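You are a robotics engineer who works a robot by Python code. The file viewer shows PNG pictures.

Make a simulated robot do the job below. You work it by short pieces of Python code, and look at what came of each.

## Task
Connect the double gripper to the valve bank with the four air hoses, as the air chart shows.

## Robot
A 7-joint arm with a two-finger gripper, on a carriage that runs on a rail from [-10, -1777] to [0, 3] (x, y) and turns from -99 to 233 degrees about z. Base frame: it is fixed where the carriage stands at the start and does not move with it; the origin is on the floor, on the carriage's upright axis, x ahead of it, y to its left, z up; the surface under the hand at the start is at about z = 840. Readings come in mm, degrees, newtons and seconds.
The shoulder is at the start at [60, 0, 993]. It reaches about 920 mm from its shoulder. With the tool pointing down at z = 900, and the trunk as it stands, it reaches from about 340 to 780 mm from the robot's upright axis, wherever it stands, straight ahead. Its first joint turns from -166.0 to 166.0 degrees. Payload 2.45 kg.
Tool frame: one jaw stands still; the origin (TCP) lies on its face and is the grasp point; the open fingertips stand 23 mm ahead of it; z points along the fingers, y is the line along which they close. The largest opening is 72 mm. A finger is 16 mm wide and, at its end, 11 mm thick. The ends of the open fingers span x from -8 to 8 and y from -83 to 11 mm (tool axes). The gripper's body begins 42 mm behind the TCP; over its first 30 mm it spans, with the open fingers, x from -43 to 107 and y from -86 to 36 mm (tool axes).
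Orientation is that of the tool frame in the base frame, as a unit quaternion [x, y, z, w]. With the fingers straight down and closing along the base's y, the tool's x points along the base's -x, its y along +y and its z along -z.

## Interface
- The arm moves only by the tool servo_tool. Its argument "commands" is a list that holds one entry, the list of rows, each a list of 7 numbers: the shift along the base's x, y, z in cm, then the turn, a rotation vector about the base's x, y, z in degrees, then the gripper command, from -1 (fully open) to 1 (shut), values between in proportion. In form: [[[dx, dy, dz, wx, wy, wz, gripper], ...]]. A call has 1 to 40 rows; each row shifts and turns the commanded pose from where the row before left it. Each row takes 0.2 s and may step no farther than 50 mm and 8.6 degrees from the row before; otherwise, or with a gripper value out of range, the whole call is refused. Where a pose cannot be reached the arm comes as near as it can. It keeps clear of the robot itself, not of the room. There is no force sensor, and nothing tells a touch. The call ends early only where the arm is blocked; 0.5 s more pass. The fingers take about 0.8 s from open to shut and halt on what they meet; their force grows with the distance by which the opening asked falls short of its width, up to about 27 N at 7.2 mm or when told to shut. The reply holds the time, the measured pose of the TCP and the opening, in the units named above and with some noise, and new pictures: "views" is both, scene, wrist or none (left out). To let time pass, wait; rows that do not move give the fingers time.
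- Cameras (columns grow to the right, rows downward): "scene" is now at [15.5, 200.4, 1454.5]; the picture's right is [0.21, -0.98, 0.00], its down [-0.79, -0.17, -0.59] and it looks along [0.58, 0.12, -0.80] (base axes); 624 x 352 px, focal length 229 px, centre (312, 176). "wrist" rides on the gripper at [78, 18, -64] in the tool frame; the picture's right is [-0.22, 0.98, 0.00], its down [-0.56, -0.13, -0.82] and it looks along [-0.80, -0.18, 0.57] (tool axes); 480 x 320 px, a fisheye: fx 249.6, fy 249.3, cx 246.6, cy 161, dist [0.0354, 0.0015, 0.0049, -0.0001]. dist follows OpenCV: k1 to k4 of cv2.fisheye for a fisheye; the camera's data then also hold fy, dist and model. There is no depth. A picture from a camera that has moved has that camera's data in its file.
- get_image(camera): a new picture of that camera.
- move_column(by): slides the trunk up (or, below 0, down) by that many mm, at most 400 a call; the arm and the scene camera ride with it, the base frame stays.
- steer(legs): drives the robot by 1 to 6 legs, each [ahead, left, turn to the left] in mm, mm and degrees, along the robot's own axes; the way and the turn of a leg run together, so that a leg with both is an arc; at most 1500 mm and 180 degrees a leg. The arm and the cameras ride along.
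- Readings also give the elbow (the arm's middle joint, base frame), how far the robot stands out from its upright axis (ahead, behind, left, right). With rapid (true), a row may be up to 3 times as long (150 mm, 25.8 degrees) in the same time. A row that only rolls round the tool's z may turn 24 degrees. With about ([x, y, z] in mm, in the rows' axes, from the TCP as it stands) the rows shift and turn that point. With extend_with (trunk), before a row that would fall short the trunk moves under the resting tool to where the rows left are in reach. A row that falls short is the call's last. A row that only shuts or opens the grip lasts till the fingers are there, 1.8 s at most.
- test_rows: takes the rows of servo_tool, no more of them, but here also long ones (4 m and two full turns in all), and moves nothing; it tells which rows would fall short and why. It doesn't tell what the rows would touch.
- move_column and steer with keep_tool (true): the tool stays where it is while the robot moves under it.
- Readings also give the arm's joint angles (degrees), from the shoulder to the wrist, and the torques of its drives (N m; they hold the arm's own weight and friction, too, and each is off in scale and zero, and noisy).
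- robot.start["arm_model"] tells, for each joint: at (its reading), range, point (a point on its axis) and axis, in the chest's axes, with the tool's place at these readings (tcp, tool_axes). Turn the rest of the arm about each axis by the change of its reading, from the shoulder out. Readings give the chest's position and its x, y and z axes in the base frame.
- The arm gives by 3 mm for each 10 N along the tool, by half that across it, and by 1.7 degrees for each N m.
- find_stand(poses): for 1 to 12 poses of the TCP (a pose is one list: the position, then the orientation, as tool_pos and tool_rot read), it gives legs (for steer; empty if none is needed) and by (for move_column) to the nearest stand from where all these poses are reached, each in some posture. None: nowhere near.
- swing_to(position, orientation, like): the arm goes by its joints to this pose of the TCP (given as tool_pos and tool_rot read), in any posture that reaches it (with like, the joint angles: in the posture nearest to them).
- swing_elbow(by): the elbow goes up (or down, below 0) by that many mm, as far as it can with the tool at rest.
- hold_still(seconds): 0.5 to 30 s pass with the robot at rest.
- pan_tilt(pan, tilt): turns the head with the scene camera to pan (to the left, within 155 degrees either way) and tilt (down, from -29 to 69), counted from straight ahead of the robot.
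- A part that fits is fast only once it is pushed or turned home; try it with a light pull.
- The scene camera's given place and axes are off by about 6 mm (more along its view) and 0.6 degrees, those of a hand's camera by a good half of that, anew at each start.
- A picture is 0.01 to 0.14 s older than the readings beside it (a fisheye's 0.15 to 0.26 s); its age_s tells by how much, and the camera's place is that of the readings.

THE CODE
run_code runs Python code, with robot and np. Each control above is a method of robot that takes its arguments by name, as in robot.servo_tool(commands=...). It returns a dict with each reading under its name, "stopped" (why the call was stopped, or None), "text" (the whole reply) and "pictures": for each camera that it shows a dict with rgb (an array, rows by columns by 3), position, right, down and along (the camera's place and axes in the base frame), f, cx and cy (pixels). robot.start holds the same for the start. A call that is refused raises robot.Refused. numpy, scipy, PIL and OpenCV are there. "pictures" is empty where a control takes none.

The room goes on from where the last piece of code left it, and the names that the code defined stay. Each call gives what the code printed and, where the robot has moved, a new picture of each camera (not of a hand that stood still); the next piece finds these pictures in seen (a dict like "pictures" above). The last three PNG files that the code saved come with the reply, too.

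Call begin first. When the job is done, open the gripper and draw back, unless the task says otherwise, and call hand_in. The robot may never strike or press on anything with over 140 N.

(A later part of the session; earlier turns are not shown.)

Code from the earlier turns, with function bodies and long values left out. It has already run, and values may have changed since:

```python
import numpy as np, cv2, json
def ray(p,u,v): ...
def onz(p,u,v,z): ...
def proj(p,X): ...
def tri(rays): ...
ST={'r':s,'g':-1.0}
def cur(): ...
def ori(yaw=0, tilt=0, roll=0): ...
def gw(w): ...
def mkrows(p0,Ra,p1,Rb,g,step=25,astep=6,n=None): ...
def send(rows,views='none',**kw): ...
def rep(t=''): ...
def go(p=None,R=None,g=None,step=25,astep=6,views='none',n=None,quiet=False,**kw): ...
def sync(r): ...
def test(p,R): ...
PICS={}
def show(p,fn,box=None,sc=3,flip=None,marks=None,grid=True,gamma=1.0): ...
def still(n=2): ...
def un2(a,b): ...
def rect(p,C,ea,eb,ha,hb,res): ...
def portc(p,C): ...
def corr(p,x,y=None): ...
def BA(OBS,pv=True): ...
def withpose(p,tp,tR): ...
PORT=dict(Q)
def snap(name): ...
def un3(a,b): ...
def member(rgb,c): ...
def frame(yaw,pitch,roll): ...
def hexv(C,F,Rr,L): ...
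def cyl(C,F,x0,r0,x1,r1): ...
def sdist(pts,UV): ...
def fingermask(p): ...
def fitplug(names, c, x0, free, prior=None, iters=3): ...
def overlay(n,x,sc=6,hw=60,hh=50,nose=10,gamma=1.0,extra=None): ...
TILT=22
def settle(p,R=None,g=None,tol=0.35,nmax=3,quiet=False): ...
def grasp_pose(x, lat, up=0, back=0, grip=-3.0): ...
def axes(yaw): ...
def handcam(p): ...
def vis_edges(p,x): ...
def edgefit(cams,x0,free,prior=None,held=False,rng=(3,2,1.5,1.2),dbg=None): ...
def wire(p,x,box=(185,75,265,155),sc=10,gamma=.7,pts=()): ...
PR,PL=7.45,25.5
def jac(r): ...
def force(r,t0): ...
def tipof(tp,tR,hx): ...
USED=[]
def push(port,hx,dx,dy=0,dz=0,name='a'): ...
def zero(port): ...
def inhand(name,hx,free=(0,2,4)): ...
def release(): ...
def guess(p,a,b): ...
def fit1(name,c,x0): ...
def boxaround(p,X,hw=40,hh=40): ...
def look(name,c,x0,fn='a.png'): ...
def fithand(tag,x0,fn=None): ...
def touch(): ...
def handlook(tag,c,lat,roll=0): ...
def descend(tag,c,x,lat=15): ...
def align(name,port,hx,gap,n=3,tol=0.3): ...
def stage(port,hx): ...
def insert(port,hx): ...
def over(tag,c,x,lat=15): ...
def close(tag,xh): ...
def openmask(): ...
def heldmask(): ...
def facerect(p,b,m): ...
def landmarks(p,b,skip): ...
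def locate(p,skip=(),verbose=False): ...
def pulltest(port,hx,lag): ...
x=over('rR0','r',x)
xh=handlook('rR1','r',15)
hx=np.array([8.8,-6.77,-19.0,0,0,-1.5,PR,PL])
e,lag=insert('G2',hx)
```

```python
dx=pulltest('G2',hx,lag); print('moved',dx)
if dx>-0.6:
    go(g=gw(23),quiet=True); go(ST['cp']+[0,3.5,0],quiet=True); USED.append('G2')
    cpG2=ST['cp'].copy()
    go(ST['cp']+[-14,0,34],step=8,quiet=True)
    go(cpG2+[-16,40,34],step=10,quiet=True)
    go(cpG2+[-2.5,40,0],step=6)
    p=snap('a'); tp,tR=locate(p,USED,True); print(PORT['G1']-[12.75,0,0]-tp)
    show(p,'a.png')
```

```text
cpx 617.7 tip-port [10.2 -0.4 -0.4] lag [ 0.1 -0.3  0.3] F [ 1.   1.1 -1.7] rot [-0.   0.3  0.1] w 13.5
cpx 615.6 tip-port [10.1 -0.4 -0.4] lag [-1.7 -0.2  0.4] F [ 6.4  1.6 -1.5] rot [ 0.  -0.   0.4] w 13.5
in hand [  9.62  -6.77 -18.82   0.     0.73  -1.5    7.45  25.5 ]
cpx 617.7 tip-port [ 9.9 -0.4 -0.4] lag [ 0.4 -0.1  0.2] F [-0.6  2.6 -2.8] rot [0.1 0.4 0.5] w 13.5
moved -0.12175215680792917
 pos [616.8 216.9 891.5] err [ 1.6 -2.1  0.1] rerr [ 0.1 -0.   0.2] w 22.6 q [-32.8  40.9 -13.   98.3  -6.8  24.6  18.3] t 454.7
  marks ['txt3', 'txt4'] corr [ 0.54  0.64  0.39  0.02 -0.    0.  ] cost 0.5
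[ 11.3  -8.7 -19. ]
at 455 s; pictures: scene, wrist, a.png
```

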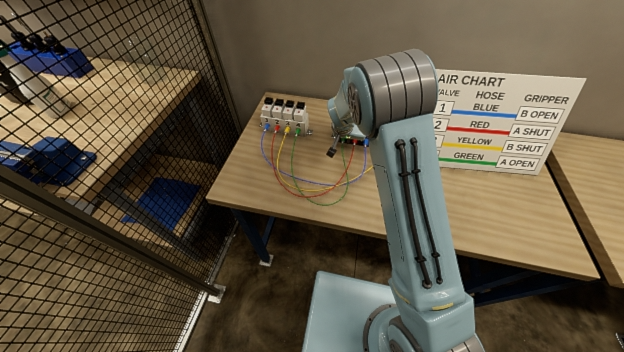

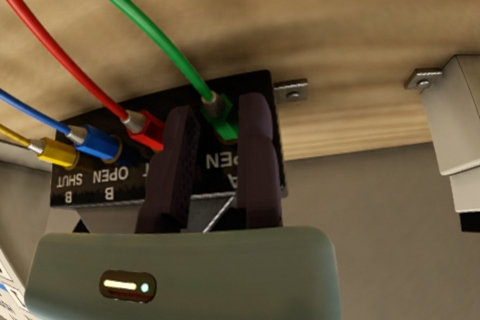

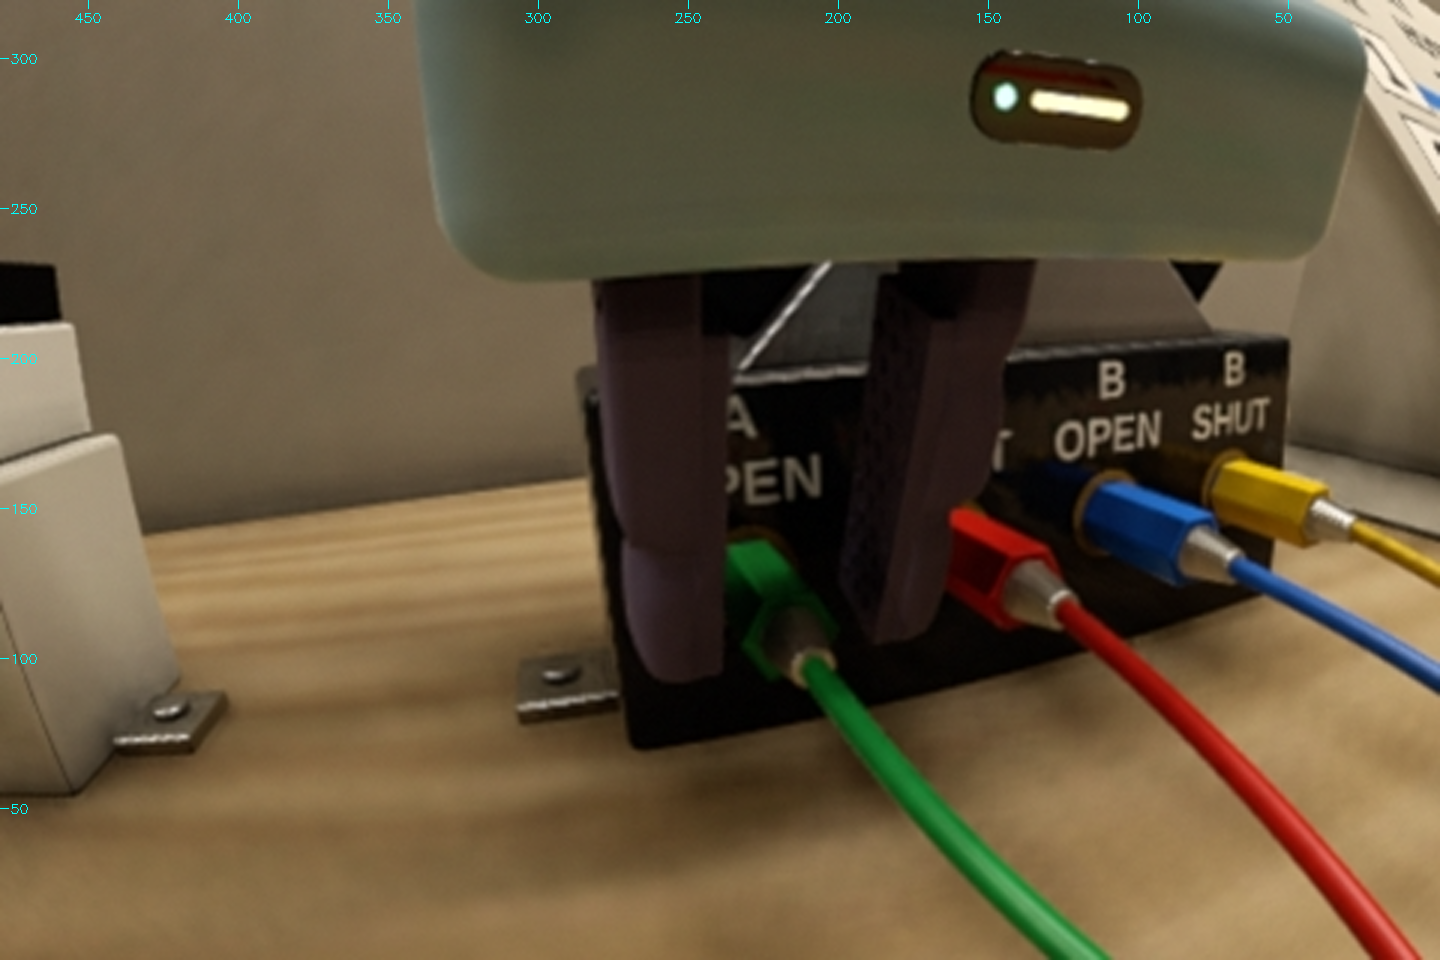

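```python
go(ST['cp']+[0,-1.6,0],quiet=True); p=snap('a'); zero('G1')
for w in (18,14,10,0): go(g=gw(w),quiet=True)
hx=np.array([11.3,-6.75,-19.0,0,0,-3,PR,PL])
e0,lag,F=push('G1',hx,0)
with np.printoptions(precision=2): print(inhand('a',hx))
for i in range(5):
    e,lag,F=push('G1',hx,-0.9)
    if F[0]>5.5 or e[0]<e0[0]-0.9: break
with np.printoptions(precision=2): print(inhand('a',hx))
push('G1',hx,-lag[0])
```

```text
cpx 615.2 tip-port [ 9.5  0.1 -0.2] lag [0.4 1.  0.5] F [ 0.2 -3.  -0.3] rot [-0.2 -0.1 -0. ] w 13.5
[ 12.56  -6.75 -18.77   0.     1.48  -3.     7.45  25.5 ]
cpx 614.3 tip-port [ 9.4  0.1 -0.2] lag [-0.5  1.   0.6] F [ 4.1 -3.3 -1. ] rot [-0.2 -0.3 -0. ] w 13.5
cpx 613.4 tip-port [ 9.7  0.  -0.1] lag [-1.5  1.2  0.6] F [ 6.3 -1.  -1.2] rot [-0.1 -0.4 -0. ] w 13.5
[ 12.42  -6.75 -18.75   0.     1.06  -3.     7.45  25.5 ]
cpx 614.9 tip-port [ 9.4  0.  -0.3] lag [0.2 1.2 0.7] F [ 2.5 -1.8  0.1] rot [-0.2 -0.3  0.1] w 13.5
at 461 s; pictures: scene, wrist
```

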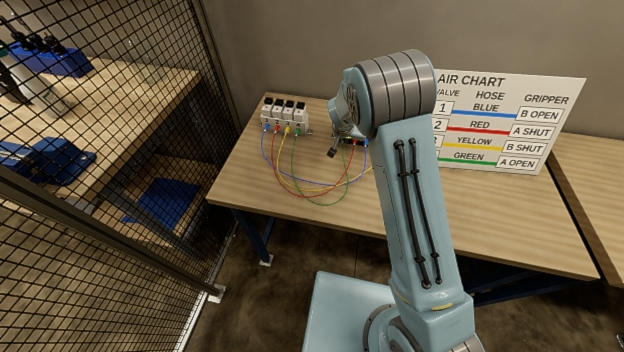

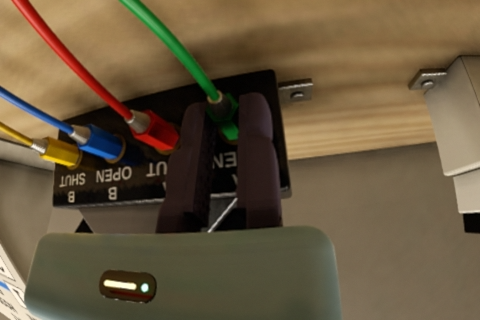

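```python
release()
go([530,300,960],ori(0,15),-1.0,step=20); p=snap('f1'); show(p,'a.png')
go([440,100,1100],ori(0,0),step=30); go([445,-139,1165],step=30)
robot.hold_still(seconds=3)
sc=robot.get_image(camera='scene')['pictures']['scene']
show(sc,'b.png',(200,60,600,250),4,grid=False)
```

```text
pos [568.  220.1 947.8] err [ 2.1 -0.8  1.4] rerr [-0.2  0.1  0.5] w 22.5 q [-38.4  31.4 -16.3 105.6  -9.4  28.1  20.1] t 464.9
 pos [530.8 299.7 960.2] err [ 0.8 -0.3  0.2] rerr [-0.   0.2  0.3] w 71.6 q [-45.9  32.8 -15.2  98.4 -11.4  43.4  22.5] t 466.4
 pos [ 440.   101.6 1101.1] err [0.  1.6 1.1] rerr [0.  0.1 0.2] w 71.6 q [-29.7   7.  -16.4 109.4 -19.   75.5  -8.9] t 469.0
 pos [ 448.5 -140.7 1166.8] err [ 3.5 -1.7  1.8] rerr [0.  0.2 0.2] w 71.6 q [ -6.    8.4 -29.7  96.7 -22.7  90.9 -51.5] t 471.2
at 474 s; pictures: scene, wrist, a.png, b.png
```

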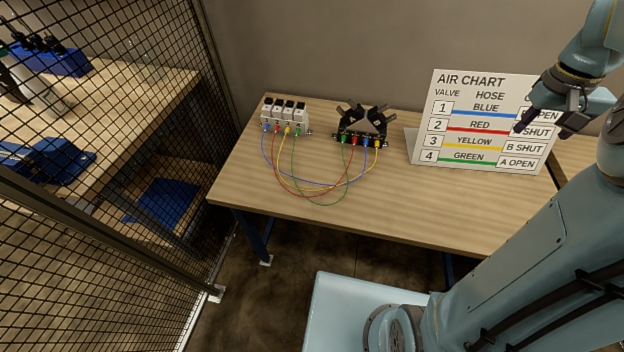

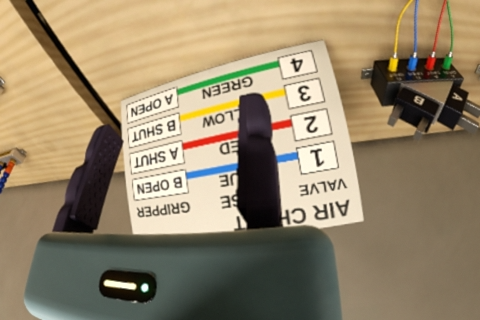

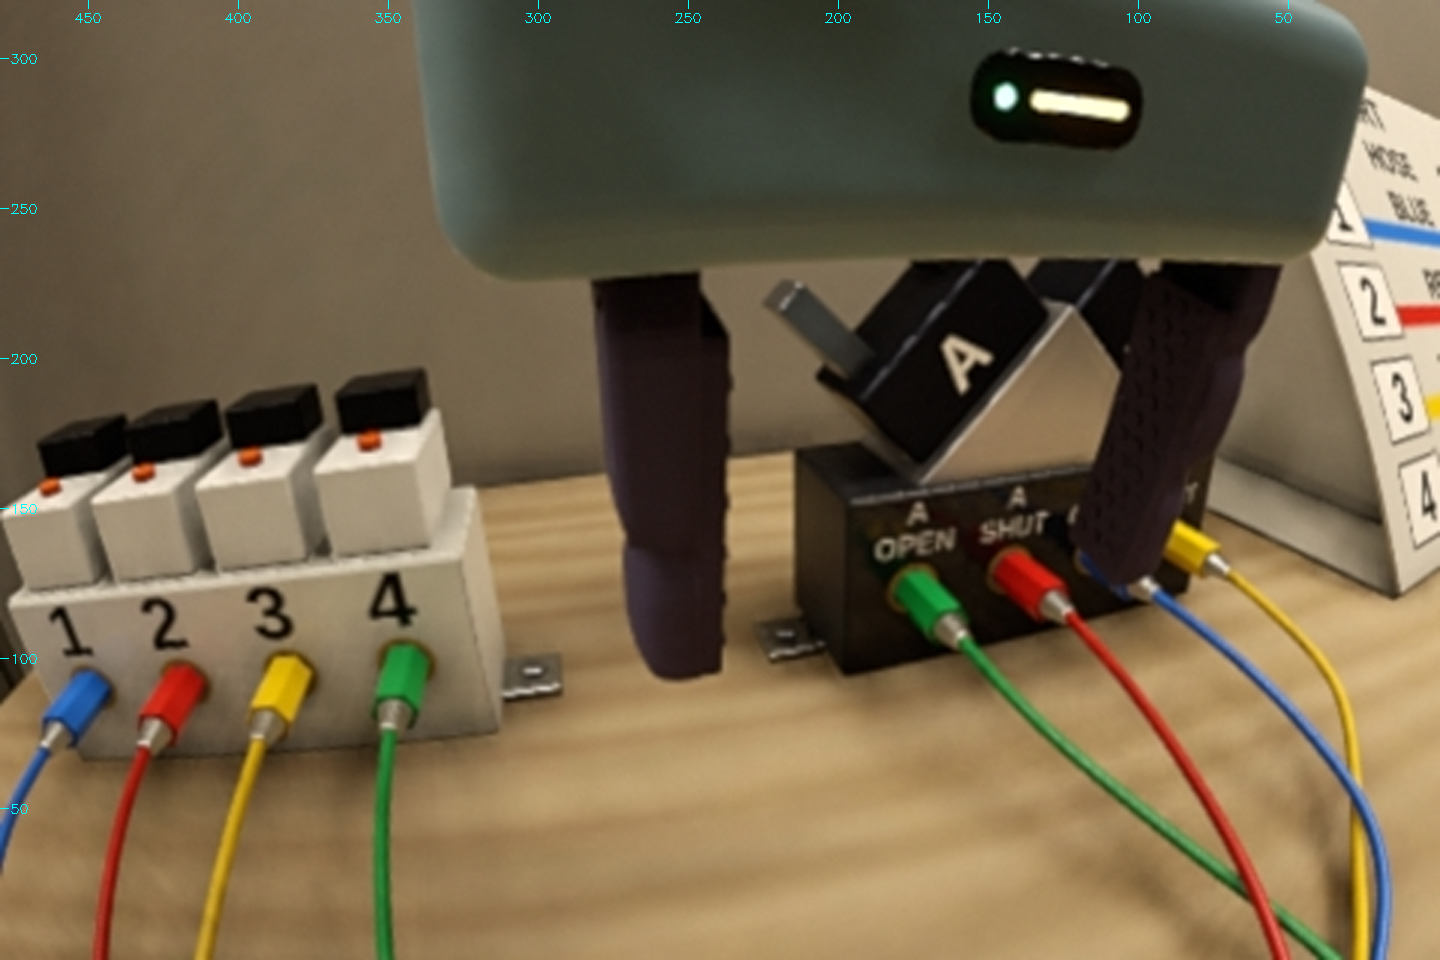

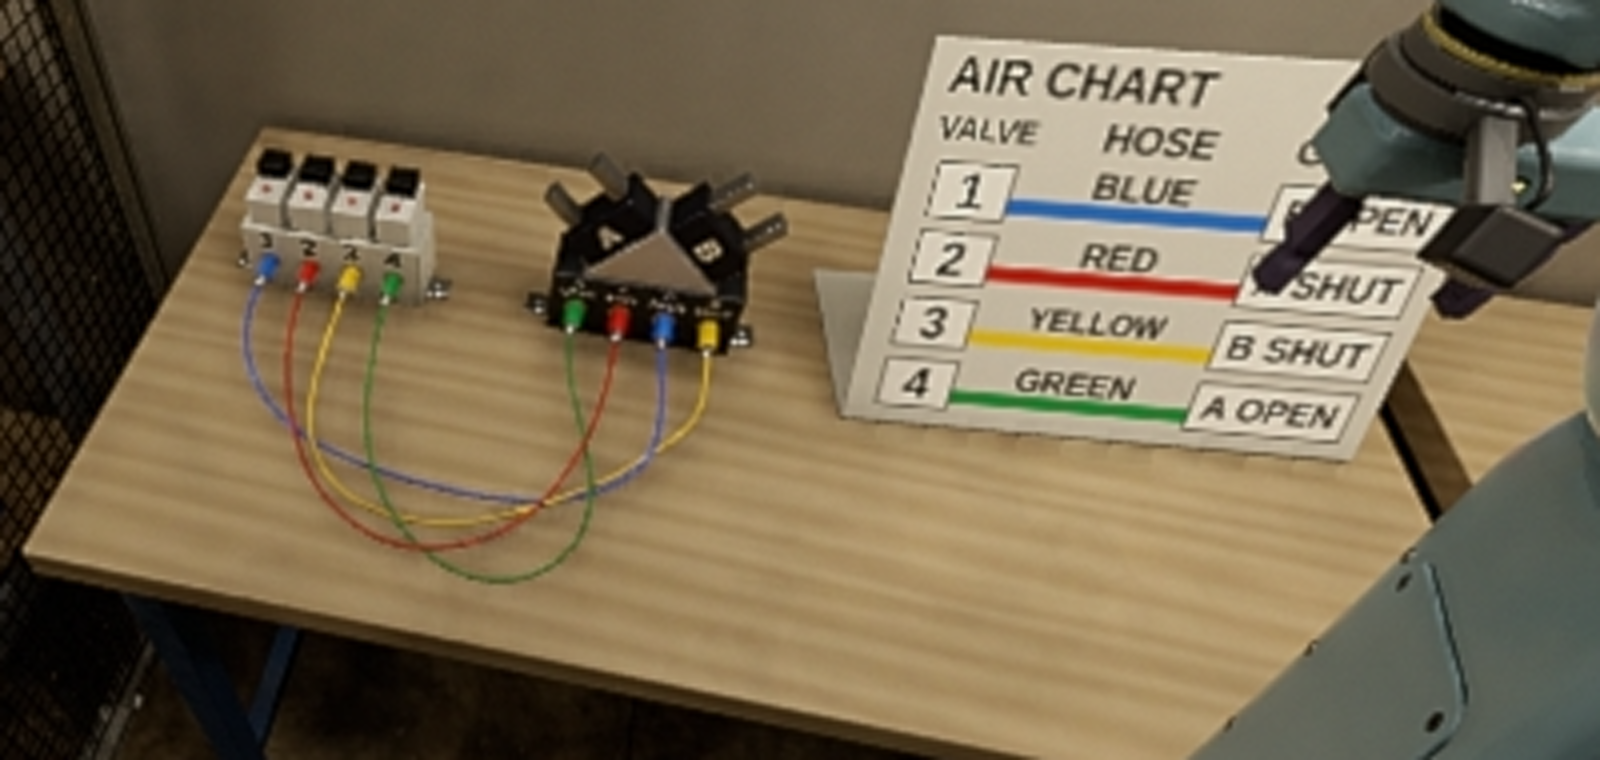

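Request:
hand_in()

```text
Handed in.
```

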